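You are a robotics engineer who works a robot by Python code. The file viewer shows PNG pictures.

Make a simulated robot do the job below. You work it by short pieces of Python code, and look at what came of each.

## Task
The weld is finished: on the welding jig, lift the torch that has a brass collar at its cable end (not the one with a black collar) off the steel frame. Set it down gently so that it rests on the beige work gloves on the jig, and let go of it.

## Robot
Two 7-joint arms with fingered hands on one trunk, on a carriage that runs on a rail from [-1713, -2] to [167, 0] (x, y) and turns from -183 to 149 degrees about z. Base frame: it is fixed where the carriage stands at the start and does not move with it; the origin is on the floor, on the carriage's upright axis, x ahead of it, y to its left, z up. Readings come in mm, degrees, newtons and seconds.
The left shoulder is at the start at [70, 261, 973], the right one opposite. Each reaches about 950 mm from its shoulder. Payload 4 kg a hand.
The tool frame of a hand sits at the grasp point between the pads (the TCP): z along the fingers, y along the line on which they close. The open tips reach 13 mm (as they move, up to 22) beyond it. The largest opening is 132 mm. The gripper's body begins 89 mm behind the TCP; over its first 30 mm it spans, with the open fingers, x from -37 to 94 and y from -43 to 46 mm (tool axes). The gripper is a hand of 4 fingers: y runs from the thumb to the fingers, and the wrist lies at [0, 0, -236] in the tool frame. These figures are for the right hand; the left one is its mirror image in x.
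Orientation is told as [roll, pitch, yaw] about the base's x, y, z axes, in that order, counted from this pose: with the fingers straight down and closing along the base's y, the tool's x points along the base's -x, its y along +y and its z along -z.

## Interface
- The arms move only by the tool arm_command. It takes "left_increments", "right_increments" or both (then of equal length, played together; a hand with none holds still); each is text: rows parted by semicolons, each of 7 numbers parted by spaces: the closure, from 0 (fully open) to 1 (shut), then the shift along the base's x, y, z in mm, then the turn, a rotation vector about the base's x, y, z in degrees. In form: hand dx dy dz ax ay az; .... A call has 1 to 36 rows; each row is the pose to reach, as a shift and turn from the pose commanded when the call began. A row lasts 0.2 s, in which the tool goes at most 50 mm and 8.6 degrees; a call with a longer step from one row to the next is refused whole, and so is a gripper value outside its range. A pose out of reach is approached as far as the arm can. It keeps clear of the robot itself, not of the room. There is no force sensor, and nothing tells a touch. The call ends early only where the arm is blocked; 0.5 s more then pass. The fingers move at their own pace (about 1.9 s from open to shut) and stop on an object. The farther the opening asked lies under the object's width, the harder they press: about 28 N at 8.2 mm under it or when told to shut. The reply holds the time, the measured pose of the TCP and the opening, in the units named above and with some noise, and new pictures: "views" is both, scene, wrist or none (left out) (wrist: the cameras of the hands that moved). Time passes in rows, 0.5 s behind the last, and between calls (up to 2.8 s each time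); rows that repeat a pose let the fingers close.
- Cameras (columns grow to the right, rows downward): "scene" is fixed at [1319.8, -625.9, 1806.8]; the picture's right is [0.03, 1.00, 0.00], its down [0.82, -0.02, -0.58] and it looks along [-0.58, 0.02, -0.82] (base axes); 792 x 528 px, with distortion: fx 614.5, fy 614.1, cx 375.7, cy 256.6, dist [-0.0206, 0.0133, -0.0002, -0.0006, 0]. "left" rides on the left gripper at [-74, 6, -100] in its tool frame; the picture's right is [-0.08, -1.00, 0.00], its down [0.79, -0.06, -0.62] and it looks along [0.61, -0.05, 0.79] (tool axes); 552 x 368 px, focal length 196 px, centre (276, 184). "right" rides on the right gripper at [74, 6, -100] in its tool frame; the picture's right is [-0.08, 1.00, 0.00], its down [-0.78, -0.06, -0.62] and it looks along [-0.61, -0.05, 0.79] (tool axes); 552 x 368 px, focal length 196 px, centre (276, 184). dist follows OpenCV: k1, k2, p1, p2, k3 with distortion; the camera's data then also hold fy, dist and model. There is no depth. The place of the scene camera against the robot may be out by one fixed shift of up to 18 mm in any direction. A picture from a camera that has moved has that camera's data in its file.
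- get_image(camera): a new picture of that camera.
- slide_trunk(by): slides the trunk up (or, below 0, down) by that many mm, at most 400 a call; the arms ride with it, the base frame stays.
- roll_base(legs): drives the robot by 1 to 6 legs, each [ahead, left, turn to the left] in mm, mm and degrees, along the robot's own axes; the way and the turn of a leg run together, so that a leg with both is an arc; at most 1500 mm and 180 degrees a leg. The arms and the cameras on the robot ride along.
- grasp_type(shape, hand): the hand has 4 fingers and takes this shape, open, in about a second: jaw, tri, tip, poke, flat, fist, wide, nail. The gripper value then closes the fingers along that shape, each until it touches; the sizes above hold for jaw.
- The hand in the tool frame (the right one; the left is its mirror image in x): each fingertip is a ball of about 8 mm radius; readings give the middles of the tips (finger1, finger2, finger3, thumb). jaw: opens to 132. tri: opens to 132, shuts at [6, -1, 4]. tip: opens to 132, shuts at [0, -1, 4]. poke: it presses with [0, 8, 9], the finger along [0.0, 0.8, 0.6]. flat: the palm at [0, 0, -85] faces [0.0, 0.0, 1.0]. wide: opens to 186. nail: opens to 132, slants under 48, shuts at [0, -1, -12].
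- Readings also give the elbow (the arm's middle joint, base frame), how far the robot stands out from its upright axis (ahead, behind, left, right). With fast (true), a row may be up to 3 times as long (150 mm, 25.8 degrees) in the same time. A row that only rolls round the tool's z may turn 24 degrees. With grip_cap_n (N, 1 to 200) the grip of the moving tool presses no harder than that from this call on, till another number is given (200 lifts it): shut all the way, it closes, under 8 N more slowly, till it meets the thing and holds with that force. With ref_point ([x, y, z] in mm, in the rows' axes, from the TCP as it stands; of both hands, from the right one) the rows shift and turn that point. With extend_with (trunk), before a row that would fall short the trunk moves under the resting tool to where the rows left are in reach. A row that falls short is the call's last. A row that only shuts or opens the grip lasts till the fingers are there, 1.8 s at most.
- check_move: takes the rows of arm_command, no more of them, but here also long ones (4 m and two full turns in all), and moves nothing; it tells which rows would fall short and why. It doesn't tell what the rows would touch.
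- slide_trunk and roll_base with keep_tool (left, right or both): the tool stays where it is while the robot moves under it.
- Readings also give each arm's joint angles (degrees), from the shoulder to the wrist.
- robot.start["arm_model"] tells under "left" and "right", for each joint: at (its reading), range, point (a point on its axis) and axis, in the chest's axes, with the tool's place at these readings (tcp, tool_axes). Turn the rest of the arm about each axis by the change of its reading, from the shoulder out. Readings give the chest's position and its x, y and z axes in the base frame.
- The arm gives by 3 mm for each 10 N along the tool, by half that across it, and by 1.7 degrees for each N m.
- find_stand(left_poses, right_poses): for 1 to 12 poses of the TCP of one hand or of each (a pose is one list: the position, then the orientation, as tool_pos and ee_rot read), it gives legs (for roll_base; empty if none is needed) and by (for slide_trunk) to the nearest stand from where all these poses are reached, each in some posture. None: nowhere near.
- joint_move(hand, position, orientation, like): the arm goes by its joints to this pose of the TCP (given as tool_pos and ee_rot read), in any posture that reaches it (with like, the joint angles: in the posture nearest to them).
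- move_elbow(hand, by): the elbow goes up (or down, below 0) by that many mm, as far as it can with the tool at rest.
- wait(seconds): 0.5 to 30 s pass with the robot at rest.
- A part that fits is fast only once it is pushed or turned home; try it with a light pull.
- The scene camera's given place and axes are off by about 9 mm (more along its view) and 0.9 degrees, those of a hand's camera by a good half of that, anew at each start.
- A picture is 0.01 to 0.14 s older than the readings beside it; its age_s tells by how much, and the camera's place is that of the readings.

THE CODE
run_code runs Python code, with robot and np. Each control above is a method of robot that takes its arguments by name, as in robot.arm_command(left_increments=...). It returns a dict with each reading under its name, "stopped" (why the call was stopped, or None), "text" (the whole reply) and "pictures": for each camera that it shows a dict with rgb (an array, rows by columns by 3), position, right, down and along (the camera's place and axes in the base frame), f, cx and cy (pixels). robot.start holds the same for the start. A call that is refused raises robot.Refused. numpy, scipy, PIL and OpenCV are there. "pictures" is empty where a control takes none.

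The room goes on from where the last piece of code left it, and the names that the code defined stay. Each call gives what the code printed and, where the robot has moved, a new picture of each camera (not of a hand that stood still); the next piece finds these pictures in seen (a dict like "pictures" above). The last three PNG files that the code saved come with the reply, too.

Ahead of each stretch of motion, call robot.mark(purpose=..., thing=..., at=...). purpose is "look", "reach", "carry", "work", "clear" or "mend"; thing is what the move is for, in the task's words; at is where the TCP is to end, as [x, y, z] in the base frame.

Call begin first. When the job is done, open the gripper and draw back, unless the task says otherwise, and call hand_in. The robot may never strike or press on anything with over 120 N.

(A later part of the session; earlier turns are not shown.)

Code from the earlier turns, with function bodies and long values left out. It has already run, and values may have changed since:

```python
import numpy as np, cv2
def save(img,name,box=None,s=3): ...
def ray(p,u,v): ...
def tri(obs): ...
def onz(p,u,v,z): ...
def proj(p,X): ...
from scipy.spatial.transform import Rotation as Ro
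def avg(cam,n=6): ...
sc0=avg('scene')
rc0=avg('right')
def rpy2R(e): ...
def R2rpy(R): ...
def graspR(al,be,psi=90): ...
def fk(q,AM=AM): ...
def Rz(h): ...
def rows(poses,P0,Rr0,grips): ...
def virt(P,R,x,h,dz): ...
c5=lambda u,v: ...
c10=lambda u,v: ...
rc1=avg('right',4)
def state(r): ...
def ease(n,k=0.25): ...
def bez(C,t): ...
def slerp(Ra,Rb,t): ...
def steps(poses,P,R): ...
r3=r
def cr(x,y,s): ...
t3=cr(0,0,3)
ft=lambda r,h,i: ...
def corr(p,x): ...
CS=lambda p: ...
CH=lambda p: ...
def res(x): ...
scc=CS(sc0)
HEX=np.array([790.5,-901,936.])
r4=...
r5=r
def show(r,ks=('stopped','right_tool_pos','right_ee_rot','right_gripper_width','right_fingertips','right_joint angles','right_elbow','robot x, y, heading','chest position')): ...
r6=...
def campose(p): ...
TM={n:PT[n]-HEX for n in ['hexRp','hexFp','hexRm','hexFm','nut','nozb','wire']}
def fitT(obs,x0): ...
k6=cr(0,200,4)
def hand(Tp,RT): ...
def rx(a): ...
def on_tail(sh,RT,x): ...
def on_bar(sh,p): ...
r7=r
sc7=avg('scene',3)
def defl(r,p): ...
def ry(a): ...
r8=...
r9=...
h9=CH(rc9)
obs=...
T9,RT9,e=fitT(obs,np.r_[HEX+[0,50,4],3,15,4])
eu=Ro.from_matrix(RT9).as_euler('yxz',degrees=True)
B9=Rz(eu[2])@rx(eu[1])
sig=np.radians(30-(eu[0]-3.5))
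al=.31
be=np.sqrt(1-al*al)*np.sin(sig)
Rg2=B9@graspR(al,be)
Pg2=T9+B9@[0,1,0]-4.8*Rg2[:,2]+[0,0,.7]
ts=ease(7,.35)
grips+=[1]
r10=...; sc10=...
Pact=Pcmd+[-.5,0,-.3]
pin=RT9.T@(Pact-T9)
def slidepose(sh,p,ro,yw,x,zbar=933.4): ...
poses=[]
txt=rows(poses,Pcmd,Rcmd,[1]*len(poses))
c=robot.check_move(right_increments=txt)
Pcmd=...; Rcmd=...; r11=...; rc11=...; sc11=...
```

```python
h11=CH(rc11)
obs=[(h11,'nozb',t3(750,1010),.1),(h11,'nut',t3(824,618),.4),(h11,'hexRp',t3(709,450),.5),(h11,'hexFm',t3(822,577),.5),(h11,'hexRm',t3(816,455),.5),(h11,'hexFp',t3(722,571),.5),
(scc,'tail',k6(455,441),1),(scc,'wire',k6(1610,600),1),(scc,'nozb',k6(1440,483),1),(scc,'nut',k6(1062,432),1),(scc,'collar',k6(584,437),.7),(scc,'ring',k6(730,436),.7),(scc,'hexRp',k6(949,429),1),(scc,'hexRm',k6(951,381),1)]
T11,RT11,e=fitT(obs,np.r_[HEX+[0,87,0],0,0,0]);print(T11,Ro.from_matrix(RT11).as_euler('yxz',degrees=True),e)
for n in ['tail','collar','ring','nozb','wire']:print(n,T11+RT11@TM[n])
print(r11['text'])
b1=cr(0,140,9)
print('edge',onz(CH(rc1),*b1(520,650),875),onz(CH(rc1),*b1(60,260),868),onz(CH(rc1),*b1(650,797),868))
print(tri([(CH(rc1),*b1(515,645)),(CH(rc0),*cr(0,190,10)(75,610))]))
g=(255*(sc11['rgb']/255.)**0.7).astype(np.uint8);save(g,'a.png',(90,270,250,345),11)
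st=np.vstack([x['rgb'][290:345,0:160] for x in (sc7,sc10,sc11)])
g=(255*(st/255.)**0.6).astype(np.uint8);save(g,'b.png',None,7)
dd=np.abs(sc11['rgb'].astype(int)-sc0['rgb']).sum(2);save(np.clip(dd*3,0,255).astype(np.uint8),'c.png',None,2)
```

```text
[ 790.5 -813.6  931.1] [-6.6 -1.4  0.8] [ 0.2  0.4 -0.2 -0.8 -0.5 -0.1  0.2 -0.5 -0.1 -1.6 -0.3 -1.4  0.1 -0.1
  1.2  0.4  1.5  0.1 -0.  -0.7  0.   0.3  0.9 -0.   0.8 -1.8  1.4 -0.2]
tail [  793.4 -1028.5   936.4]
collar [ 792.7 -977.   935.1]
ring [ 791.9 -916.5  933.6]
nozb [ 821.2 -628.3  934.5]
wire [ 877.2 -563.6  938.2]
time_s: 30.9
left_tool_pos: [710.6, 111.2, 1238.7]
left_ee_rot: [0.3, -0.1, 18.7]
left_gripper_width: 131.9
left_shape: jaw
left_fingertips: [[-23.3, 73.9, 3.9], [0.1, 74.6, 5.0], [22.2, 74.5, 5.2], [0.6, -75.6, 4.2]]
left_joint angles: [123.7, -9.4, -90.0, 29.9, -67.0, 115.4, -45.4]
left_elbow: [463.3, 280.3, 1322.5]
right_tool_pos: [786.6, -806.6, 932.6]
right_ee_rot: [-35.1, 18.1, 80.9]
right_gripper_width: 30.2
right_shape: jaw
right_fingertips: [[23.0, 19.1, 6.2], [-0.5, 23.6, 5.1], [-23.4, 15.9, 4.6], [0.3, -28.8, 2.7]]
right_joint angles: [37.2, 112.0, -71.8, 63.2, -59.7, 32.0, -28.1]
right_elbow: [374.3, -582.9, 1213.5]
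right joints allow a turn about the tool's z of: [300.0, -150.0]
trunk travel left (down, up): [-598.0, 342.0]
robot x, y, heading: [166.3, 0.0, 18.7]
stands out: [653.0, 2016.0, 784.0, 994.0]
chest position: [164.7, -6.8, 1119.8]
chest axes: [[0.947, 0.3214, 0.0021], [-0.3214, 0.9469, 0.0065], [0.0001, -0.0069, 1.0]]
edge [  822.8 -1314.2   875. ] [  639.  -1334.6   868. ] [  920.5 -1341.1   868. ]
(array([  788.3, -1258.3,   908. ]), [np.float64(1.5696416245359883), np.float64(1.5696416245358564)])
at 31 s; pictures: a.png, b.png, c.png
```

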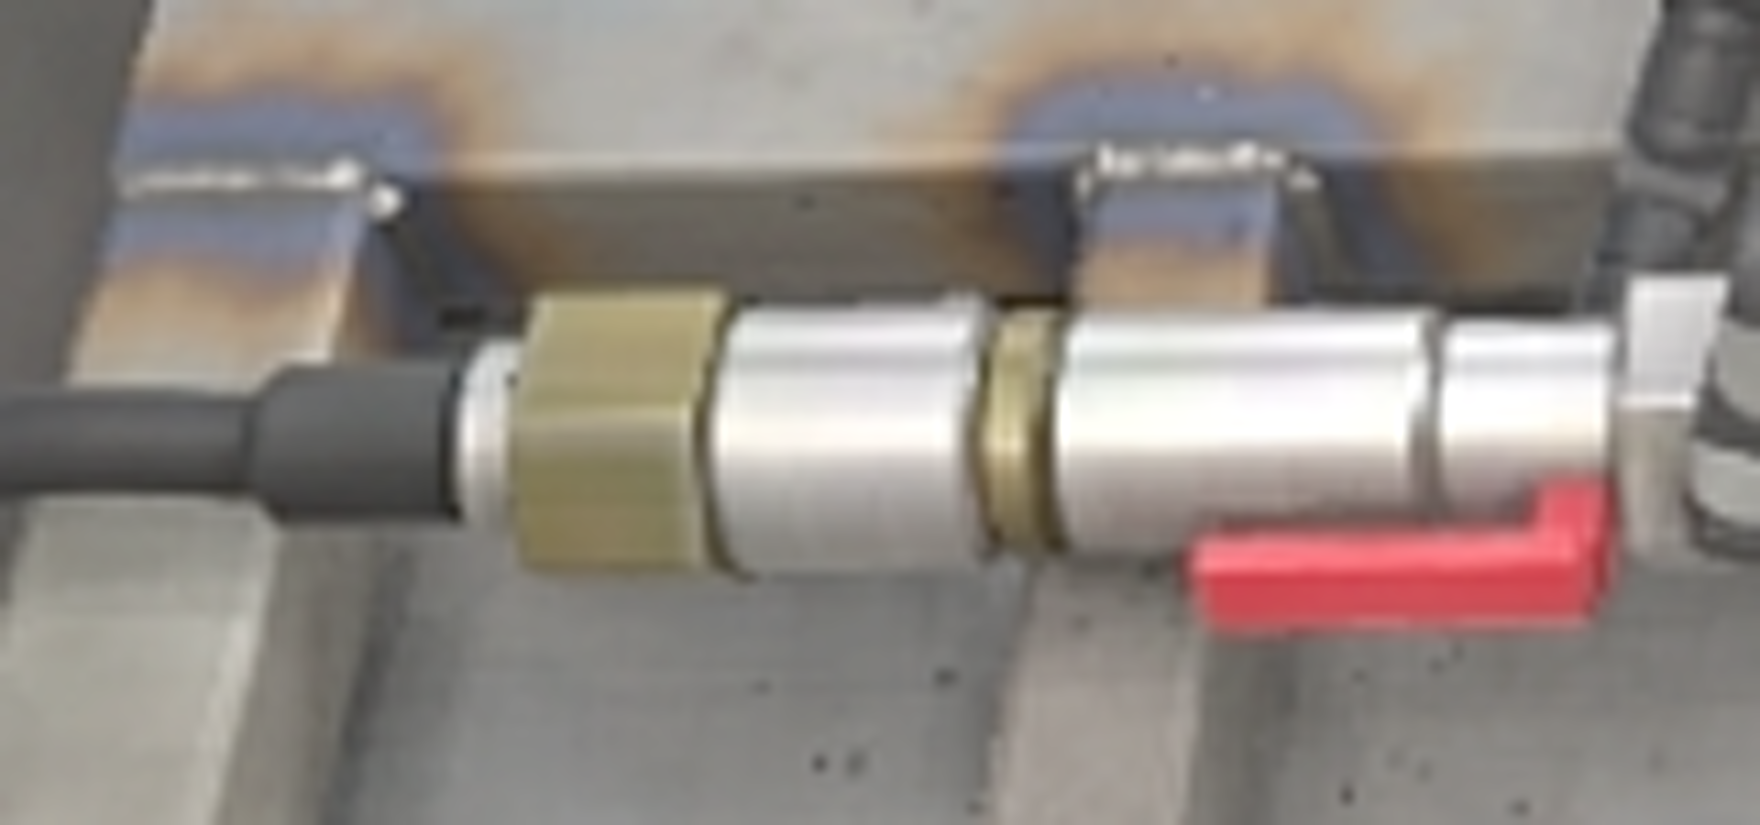

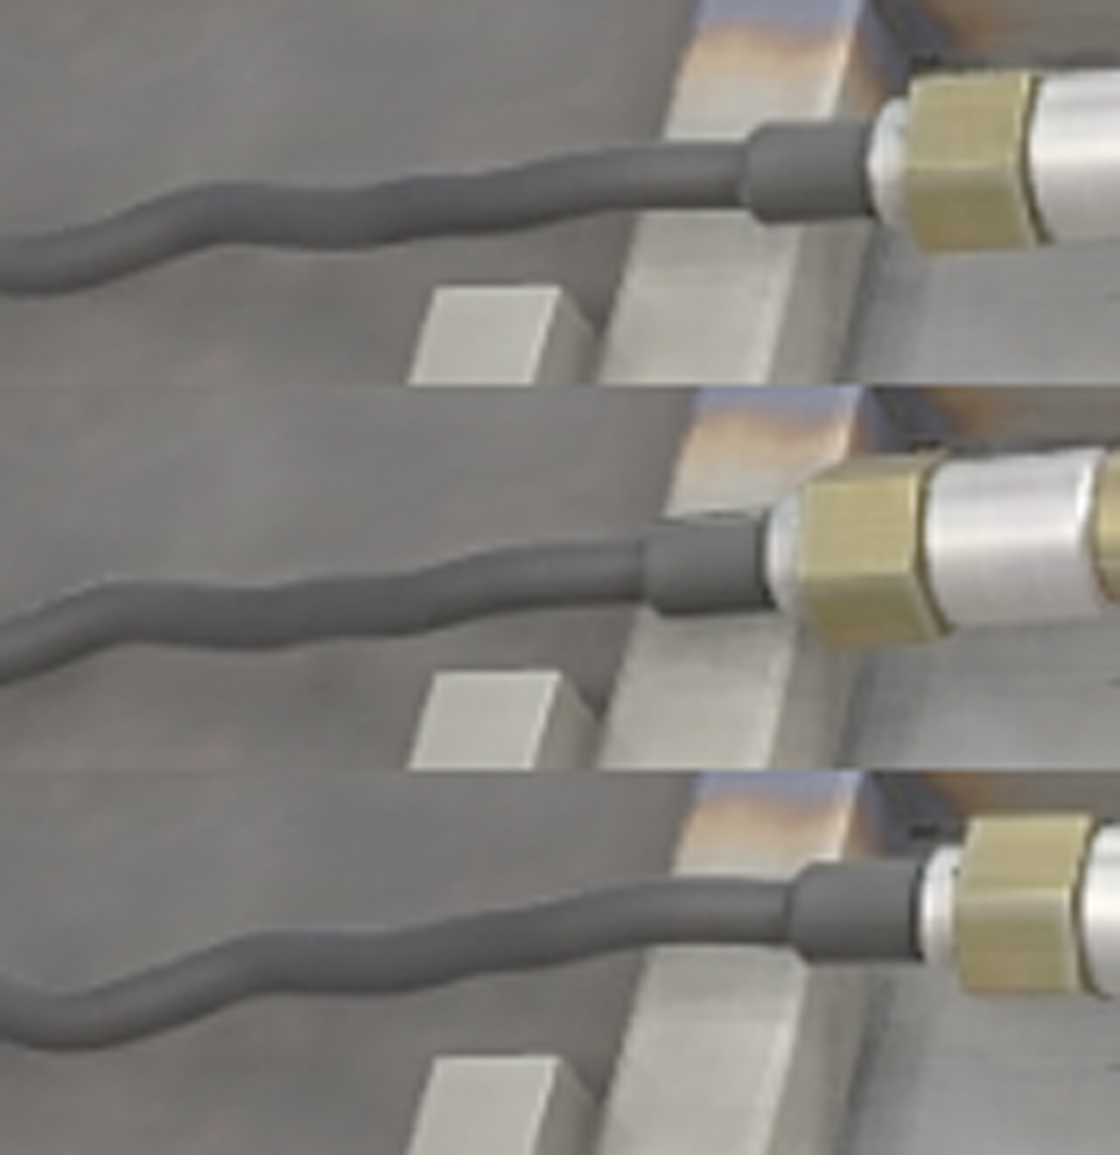

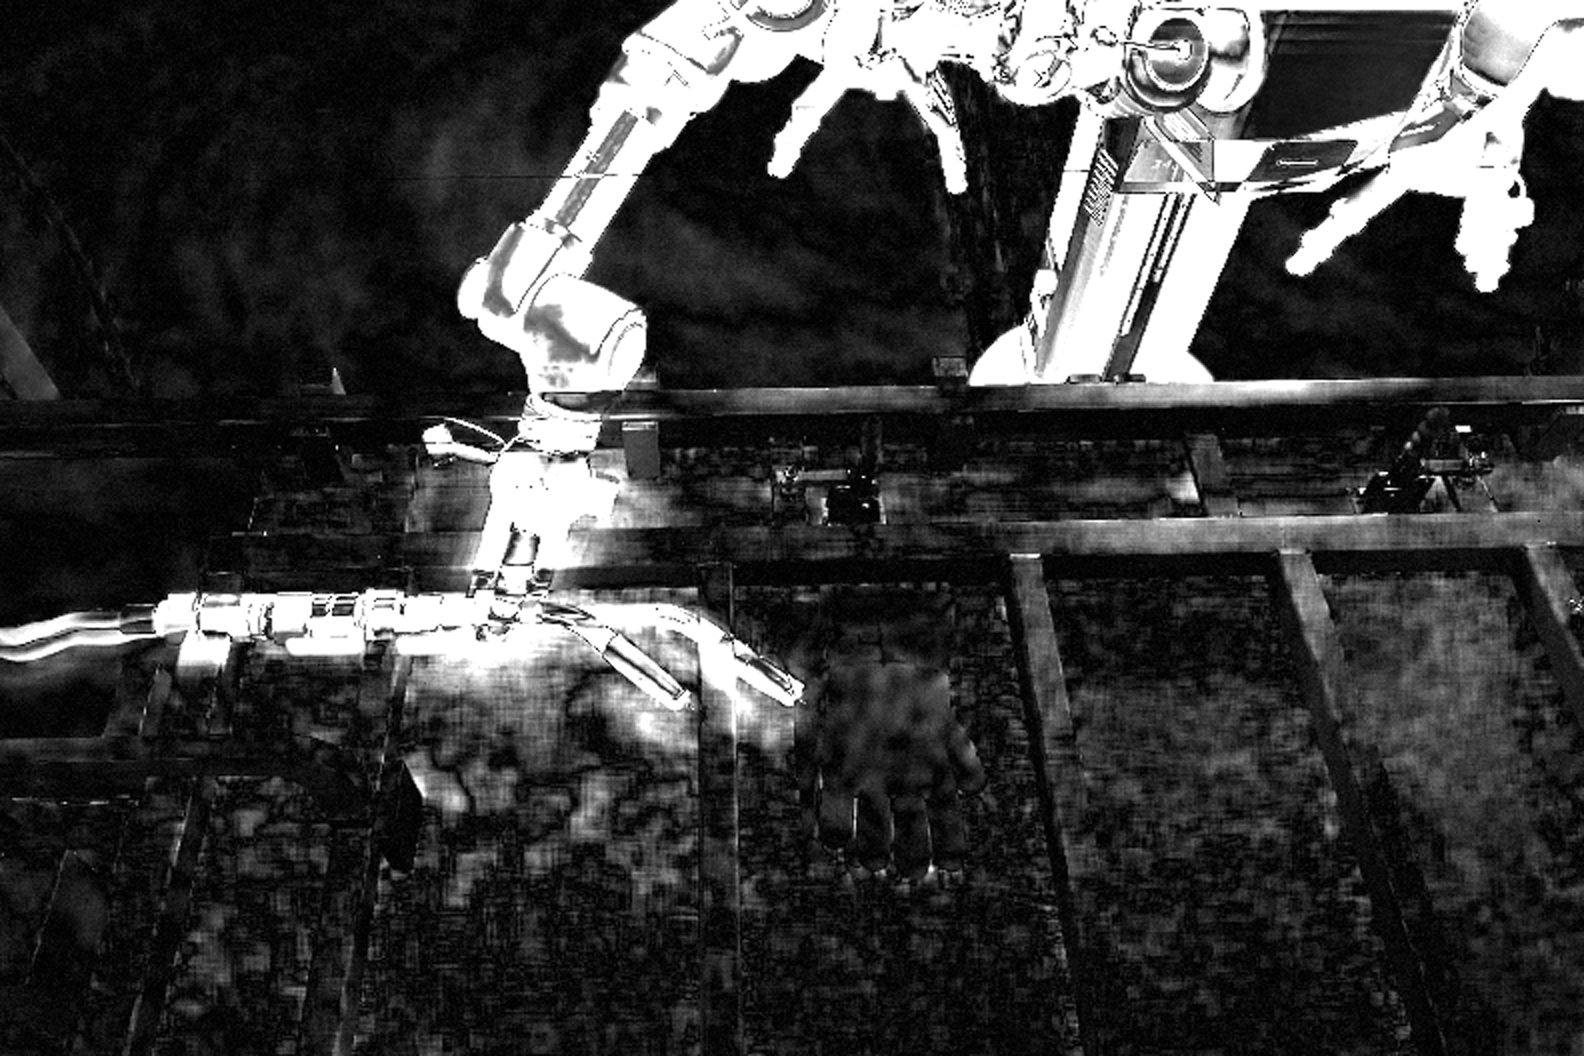

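```python
Pa,Ra=state(r11);Pa=(Pa+Pcmd+[-2.2,-23,-1.3])/2
pin=RT11.T@(Pa-T11);Rin=RT11.T@Ra;print(pin)
poses=[]
for sh,p,ro,z,dy,dz in [(87,-1.2,-5,931.3,8,0),(84,0,-3,933.5,2,0),(82,4,0,942,2,2),(82,8,2,954,2,4),(84,10.5,3,964,2.5,4.5),(90,11,3,968,3,4.5),(96,11,3,969,3,4.5),(99,11,3,969,3,4.5)]:
    RT=Rz(.8)@rx(p)@ry(ro);P,R=hand(np.array([790.5,-901+sh,z]),RT);poses.append((P+[.5,dy,dz],R))
for P,R in poses:print(P,R2rpy(R))
print(steps(poses,Pcmd,Rcmd))
txt=rows(poses,Pcmd,Rcmd,[1]*len(poses))
c=robot.check_move(right_increments=txt);print(c['text'])
if 'every row' in c['text']:
    robot.mark(purpose="mend",thing="torch with the brass collar",at=[791,-695,930])
    r=robot.arm_command(right_increments=txt);r12=r;show(r);Pcmd,Rcmd=poses[-1]
    rc12=avg('right',3);sc12=avg('scene',3);defl(r,rc12)
    save(rc12['rgb'],'a.png',None,3);save(sc12['rgb'],'b.png',(0,200,480,380),4)
```

```text
[-3.7  7.3  2.9]
[ 787.  -798.7  933.7] [-33.4  18.2  81.4]
[ 787.1 -807.7  936.2] [-31.1  17.3  82.1]
[ 787.2 -810.   947.4] [-27.4  13.8  83.2]
[ 787.4 -810.2  962. ] [-24.9  10.1  83.9]
[ 787.4 -807.9  972.8] [-23.6   7.7  84.3]
[ 787.4 -801.5  976.9] [-23.5   7.2  84.3]
[ 787.4 -795.5  977.9] [-23.5   7.2  84.3]
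[ 787.4 -792.5  977.9] [-23.5   7.2  84.3]
[15.9  5. ]
every row is in reach
right fingertips at the last pose, as now bent (base frame): [[770.0, -815.0, 967.0], [767.0, -792.0, 963.0], [777.0, -769.0, 963.0], [814.0, -793.0, 985.0]]
stopped None
right_tool_pos [788.4, -795.6, 970.4]
right_ee_rot [-23.5, 7.4, 84.2]
right_gripper_width 30.3
right_fingertips [[23.0, 18.4, 5.5], [-0.5, 23.6, 5.1], [-23.4, 15.9, 4.6], [-0.4, -27.2, 3.1]]
right_joint angles [29.8, 104.9, -51.7, 43.5, -58.3, 62.0, -36.5]
right_elbow [414.1, -578.3, 1193.0]
robot x, y, heading [166.2, 0.1, 18.8]
chest position [165.0, -2.6, 1120.6]
tcp dev [ 1.  -3.1 -7.5] by cam [-0.9 -4.1 -5.8] rot [-0.21, 0.06, -0.09] [0.06, 0.26, -0.18]
at 33 s; pictures: scene, right, left, a.png, b.png
```

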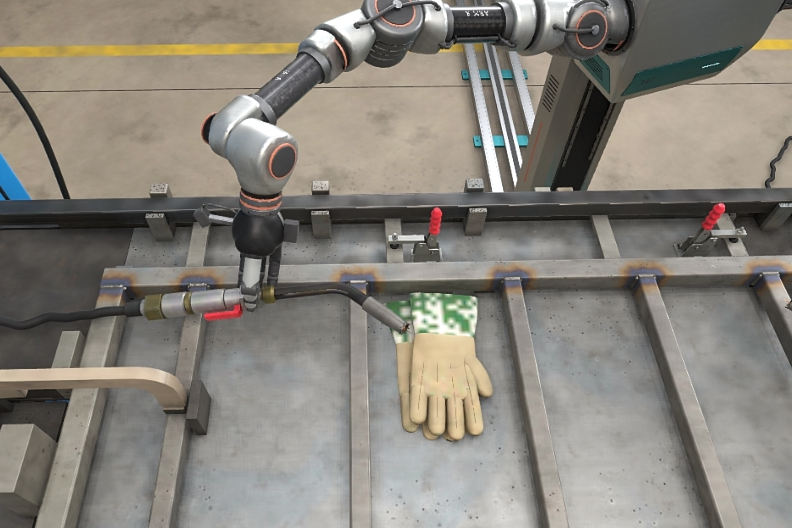

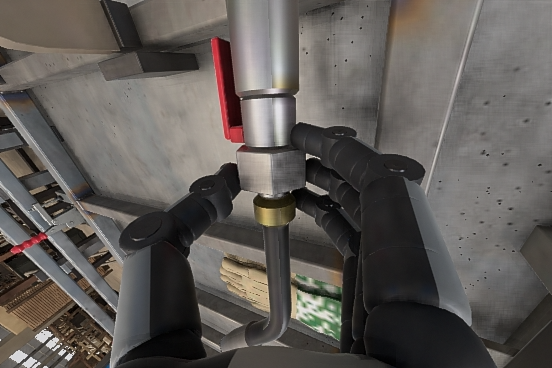

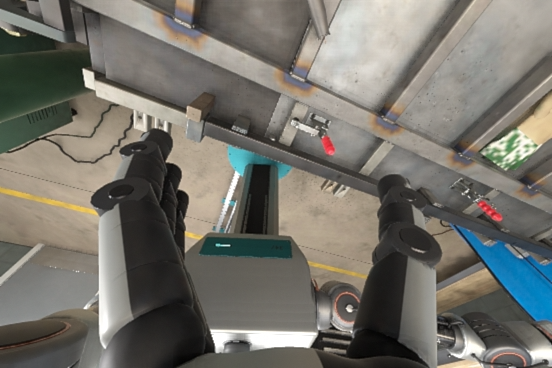

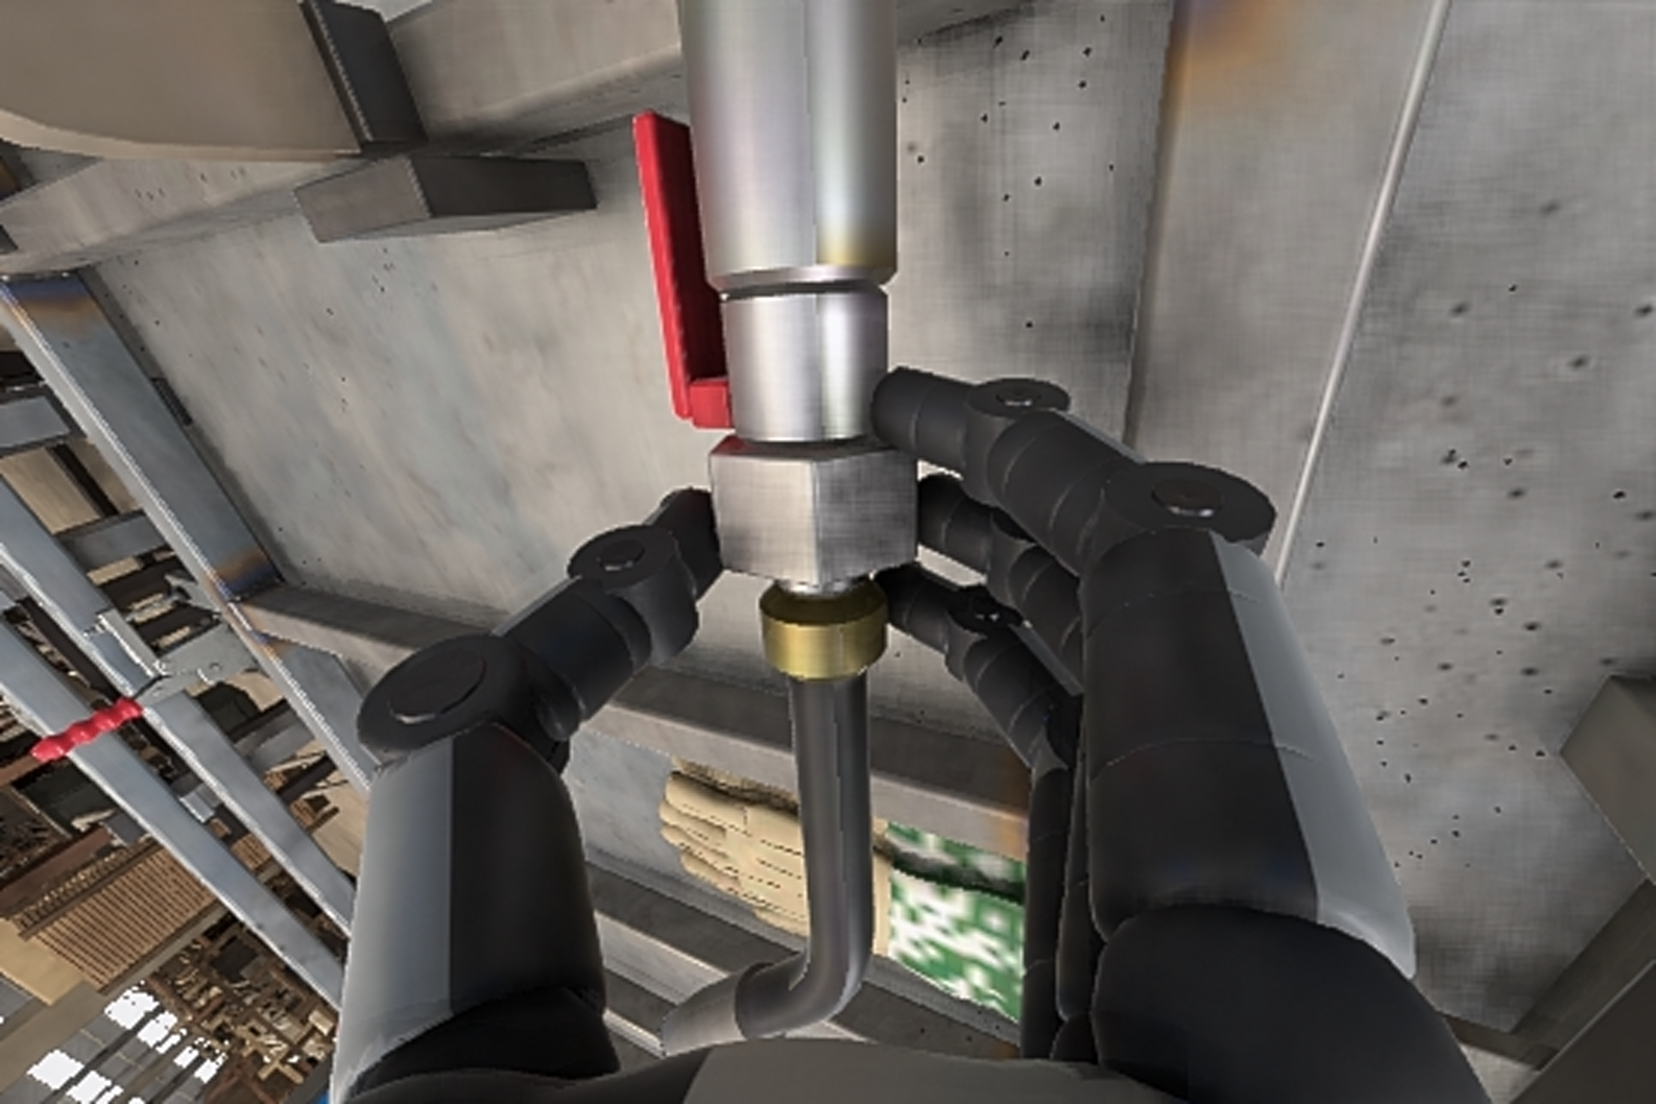

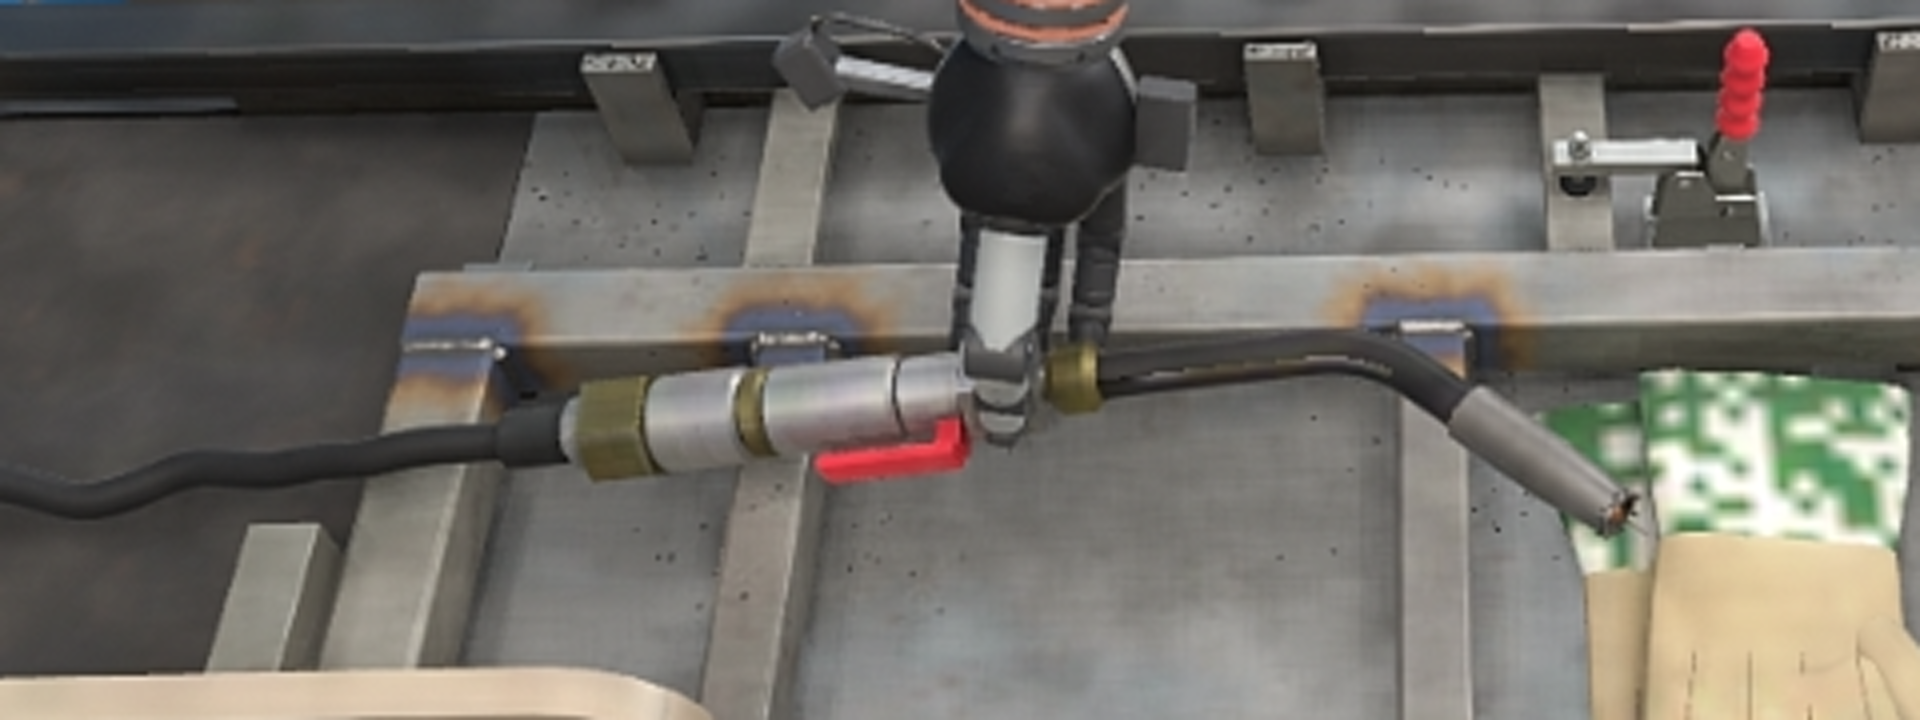

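```python
h12=CH(rc12)
obs=[(h12,'nozb',t3(743,1003),.3),(h12,'nut',t3(823,619),.4),(h12,'hexRp',t3(711,455),.5),(h12,'hexFm',t3(819,587),.5),(h12,'hexRm',t3(812,462),.5),(h12,'hexFp',t3(723,572),.5),
(scc,'tail',k6(499,440),1),(scc,'wire',k6(1648,531),1),(scc,'nozb',k6(1464,407),1),(scc,'nut',k6(1075,378),1),(scc,'collar',k6(615,427),.7),(scc,'ring',k6(750,412),.7)]
T12,RT12,e=fitT(obs,np.r_[HEX+[0,98,30],11,0,0]);print(T12,Ro.from_matrix(RT12).as_euler('yxz',degrees=True),e)
for n in ['tail','collar','ring','nozb','wire']:print(n,T12+RT12@TM[n])
Pa=Pcmd+[0,-3.6,-6.6];Ra=Rcmd
print(RT12.T@(Pa-T12),RT12.T@Ra[:,2],Rin[:,2])
```

```text
[ 790.6 -801.4  966.8] [ 4.5  9.5 -0.1] [ 1.4  0.1 -0.2 -0.3 -0.8  0.8  0.2 -0.4  0.1 -0.5 -0.5 -0.3 -0.1 -0.1
 -1.  -0.1  0.6  0.1  0.4 -0.5  0.5 -0.1  1.7 -0.1]
tail [  790.1 -1013.4   931.2]
collar [ 790.2 -962.6  939.7]
ring [ 790.4 -903.   949.7]
nozb [ 825.3 -619.6  998.8]
wire [ 882.3 -555.8 1003.6]
[-3.5  6.   3.3] [ 0.5 -0.3 -0.8] [ 0.4 -0.3 -0.8]
at 33 s; pictures: none, as the robot has not moved
```

```python
pin=RT12.T@(Pa-T12);Rin=RT12.T@Ra
poses=[]
for sh,p,z in [(103,10.3,971),(110,11.5,977),(119,12.5,982),(128,13,985),(135,13,986),(139,13,986)]:
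    RT=Rz(0)@rx(p)@ry(4);P,R=hand(np.array([790.5,-901+sh,z]),RT);poses.append((P+[0,3.6,6.8],R))
print(steps(poses,Pcmd,Rcmd))
txt=rows(poses,Pcmd,Rcmd,[1]*len(poses))
c=robot.check_move(right_increments=txt);print(c['text'])
if 'every row' in c['text']:
    r=robot.arm_command(right_increments=txt);r13=r;show(r);Pcmd,Rcmd=poses[-1]
    rc13=avg('right',3);sc13=avg('scene',3);defl(r,rc13)
    save(rc13['rgb'],'a.png',None,3);save(sc13['rgb'],'b.png',(0,200,480,380),4)
for k,x in dict(r3=r3,r4=r4,r5=r5,r6=r6,r7=r7,r8=r8,r9=r9,r10=r10,r11=r11,r12=r12,r13=r13).items():print(k,x['chest axes'][2],x['chest position'],x['left_tool_pos'])
```

```text
[10.3  1.2]
every row is in reach
right fingertips at the last pose, as now bent (base frame): [[771.0, -775.0, 986.0], [767.0, -752.0, 982.0], [777.0, -729.0, 984.0], [813.0, -755.0, 1005.0]]
stopped None
right_tool_pos [786.6, -756.9, 988.9]
right_ee_rot [-23.3, 3.9, 84.1]
right_gripper_width 30.2
right_fingertips [[23.0, 18.4, 5.5], [-0.5, 23.6, 5.1], [-23.4, 15.9, 4.6], [-0.4, -27.2, 3.1]]
right_joint angles [31.2, 108.7, -52.2, 51.4, -57.2, 63.1, -30.9]
right_elbow [399.6, -575.2, 1210.5]
robot x, y, heading [166.2, 0.1, 18.8]
chest position [165.2, -2.7, 1120.6]
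tcp dev [-0.6 -3.6 -8.7] by cam [-0.3 -5.7 -6.8] rot [-0.16, 0.42, -0.24] [-0.05, 0.64, -0.23]
r3 [-0.0001, 0.0, 1.0] [165.8, 0.6, 1119.1] [710.5, 121.1, 1238.6]
r4 [0.0, -0.0001, 1.0] [165.9, 0.5, 1119.1] [710.6, 121.0, 1238.6]
r5 [0.0001, -0.0001, 1.0] [166.0, 0.4, 1119.1] [710.7, 121.0, 1238.6]
r6 [0.0009, -0.0023, 1.0] [165.4, -2.7, 1120.0] [710.7, 117.9, 1237.1]
r7 [0.0002, -0.0014, 1.0] [164.9, -0.9, 1120.0] [710.9, 118.5, 1238.1]
r8 [0.0005, -0.0008, 1.0] [166.4, -0.2, 1120.6] [711.0, 119.4, 1236.9]
r9 [0.0001, 0.0, 1.0] [164.7, -0.5, 1121.7] [710.3, 120.1, 1236.8]
r10 [-0.0002, 0.0, 1.0] [164.4, -0.4, 1121.8] [710.0, 120.2, 1236.9]
r11 [0.0001, -0.0069, 1.0] [164.7, -6.8, 1119.8] [710.6, 111.2, 1238.7]
r12 [0.0008, -0.0021, 1.0] [165.0, -2.6, 1120.6] [710.7, 117.2, 1238.3]
r13 [0.001, -0.0021, 1.0] [165.2, -2.7, 1120.6] [710.8, 117.1, 1238.2]
at 35 s; pictures: scene, right, a.png, b.png
```

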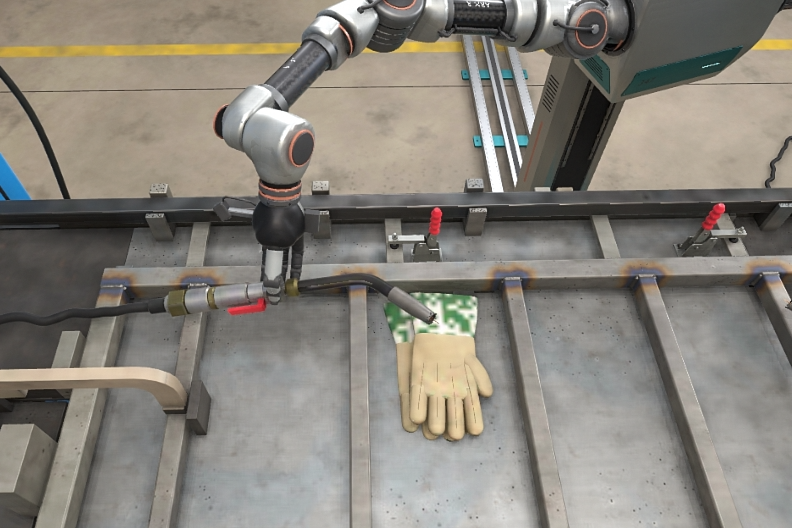

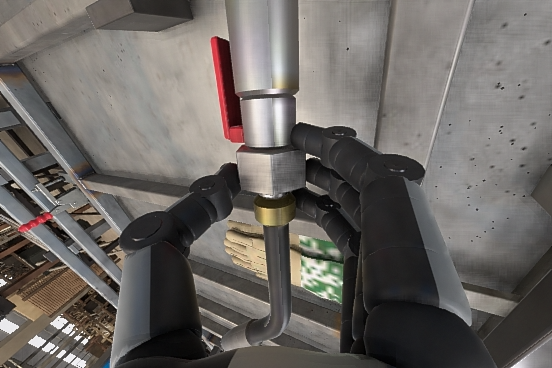

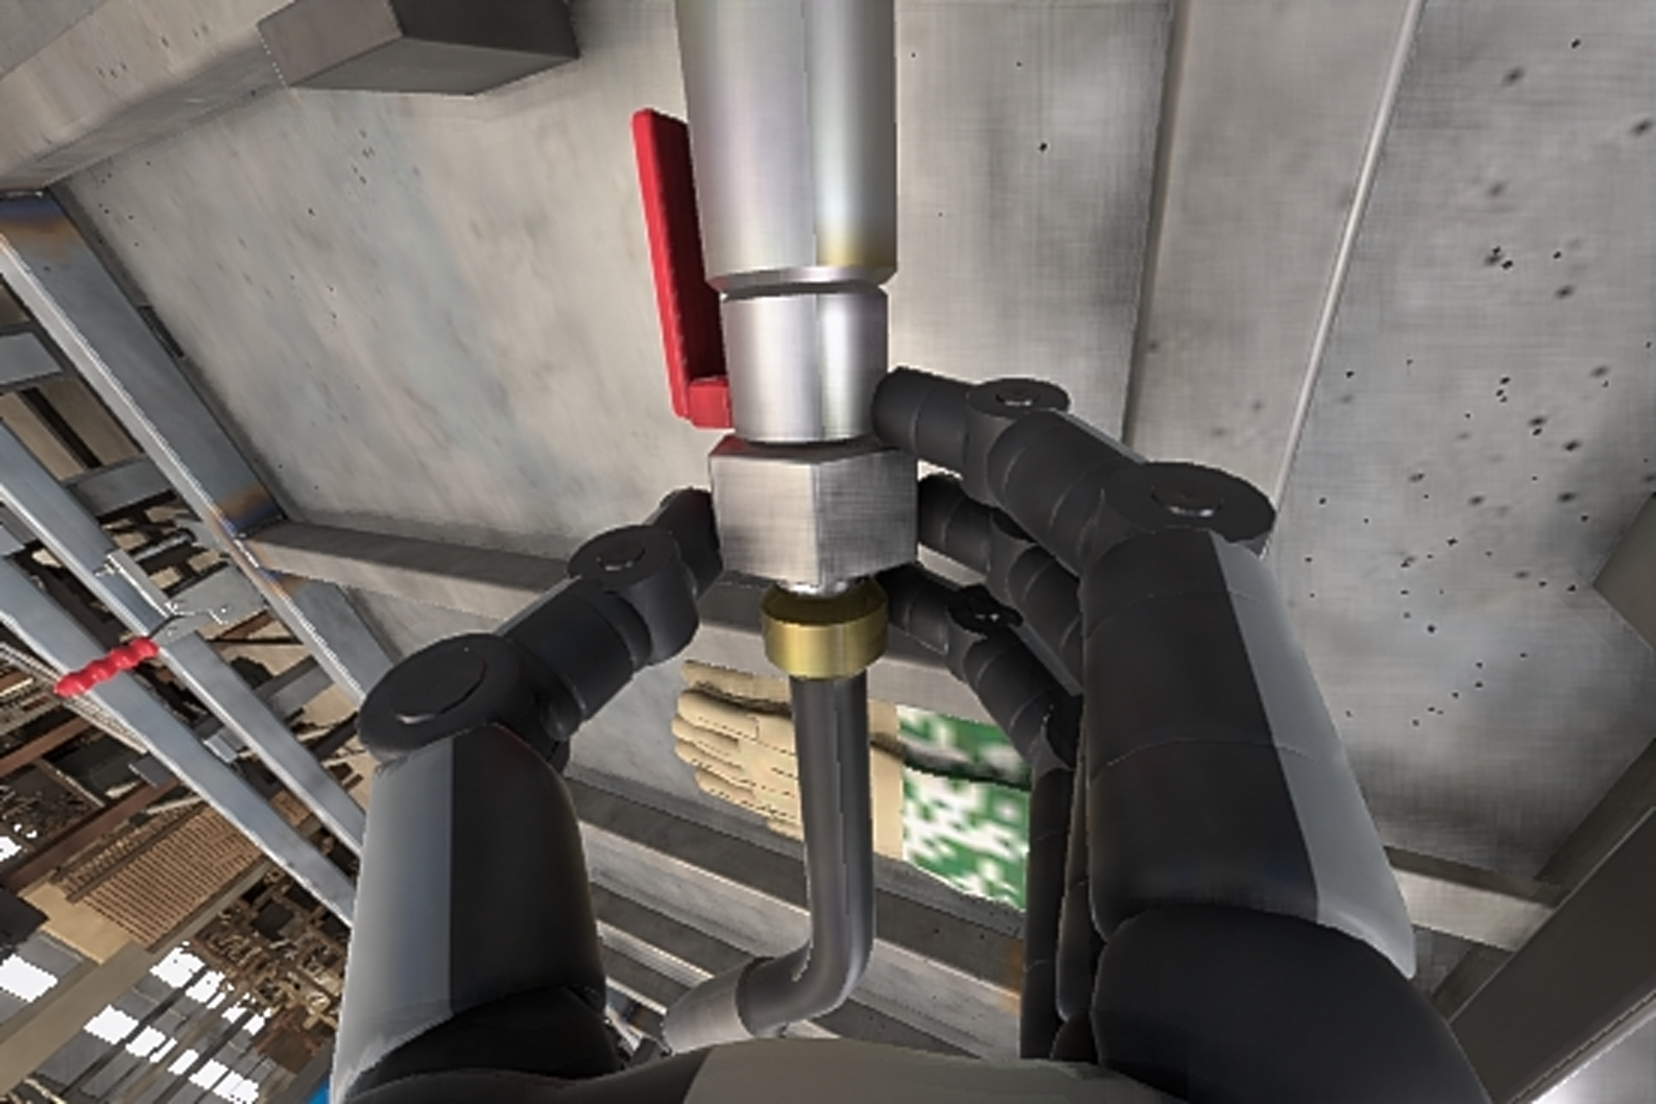

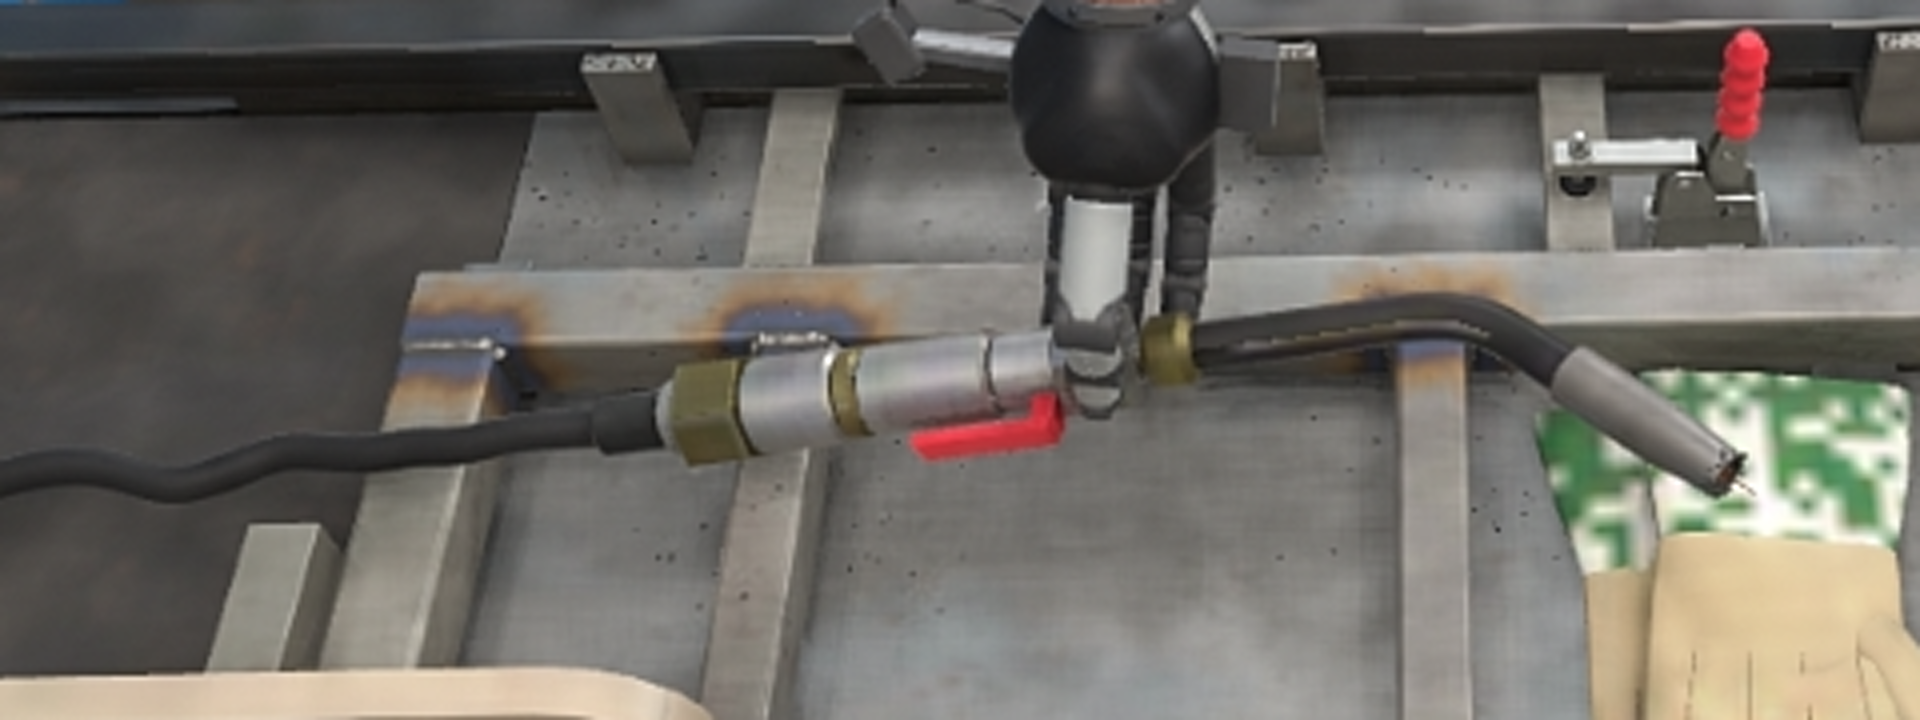

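```python
poses=[]
for sh,p,z in [(145,12.3,986),(156,11,986),(170,9.5,986),(184,8,986),(196,7,986),(204,6.5,986)]:
    RT=Rz(0)@rx(p)@ry(4);P,R=hand(np.array([790.5,-901+sh,z]),RT);poses.append((P+[0,4.5,7.8],R))
print(steps(poses,Pcmd,Rcmd))
txt=rows(poses,Pcmd,Rcmd,[1]*len(poses))
c=robot.check_move(right_increments=txt);print(c['text'])
if 'every row' in c['text']:
    robot.mark(purpose="carry",thing="torch with the brass collar",at=[985,-475,918])
    r=robot.arm_command(right_increments=txt);r14=r;show(r);Pcmd,Rcmd=poses[-1];print(r['chest axes'][2])
    rc14=avg('right',3);sc14=avg('scene',3);defl(r,rc14)
    save(rc14['rgb'],'a.png',None,3);save(sc14['rgb'],'b.png',(0,200,500,380),4)
```

```text
[14.1  1.5]
every row is in reach
right fingertips at the last pose, as now bent (base frame): [[771.0, -710.0, 988.0], [767.0, -687.0, 983.0], [777.0, -664.0, 982.0], [813.0, -687.0, 1005.0]]
stopped None
right_tool_pos [786.9, -690.1, 990.8]
right_ee_rot [-24.2, 10.1, 84.2]
right_gripper_width 30.2
right_fingertips [[23.0, 18.4, 5.5], [-0.5, 23.6, 5.1], [-23.4, 15.9, 4.6], [-0.4, -27.2, 3.1]]
right_joint angles [30.5, 116.3, -52.8, 72.8, -66.8, 53.7, -13.6]
right_elbow [372.2, -571.2, 1255.1]
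robot x, y, heading [166.2, 0.1, 18.8]
chest position [165.4, -2.1, 1123.1]
[0.0009, -0.0022, 1.0]
tcp dev [-0.3 -3.2 -7.2] by cam [-0.7 -3.5 -7.3] rot [0.08, 0.15, -0.06] [0.28, 0.18, -0.1]
at 36 s; pictures: scene, right, a.png, b.png
```

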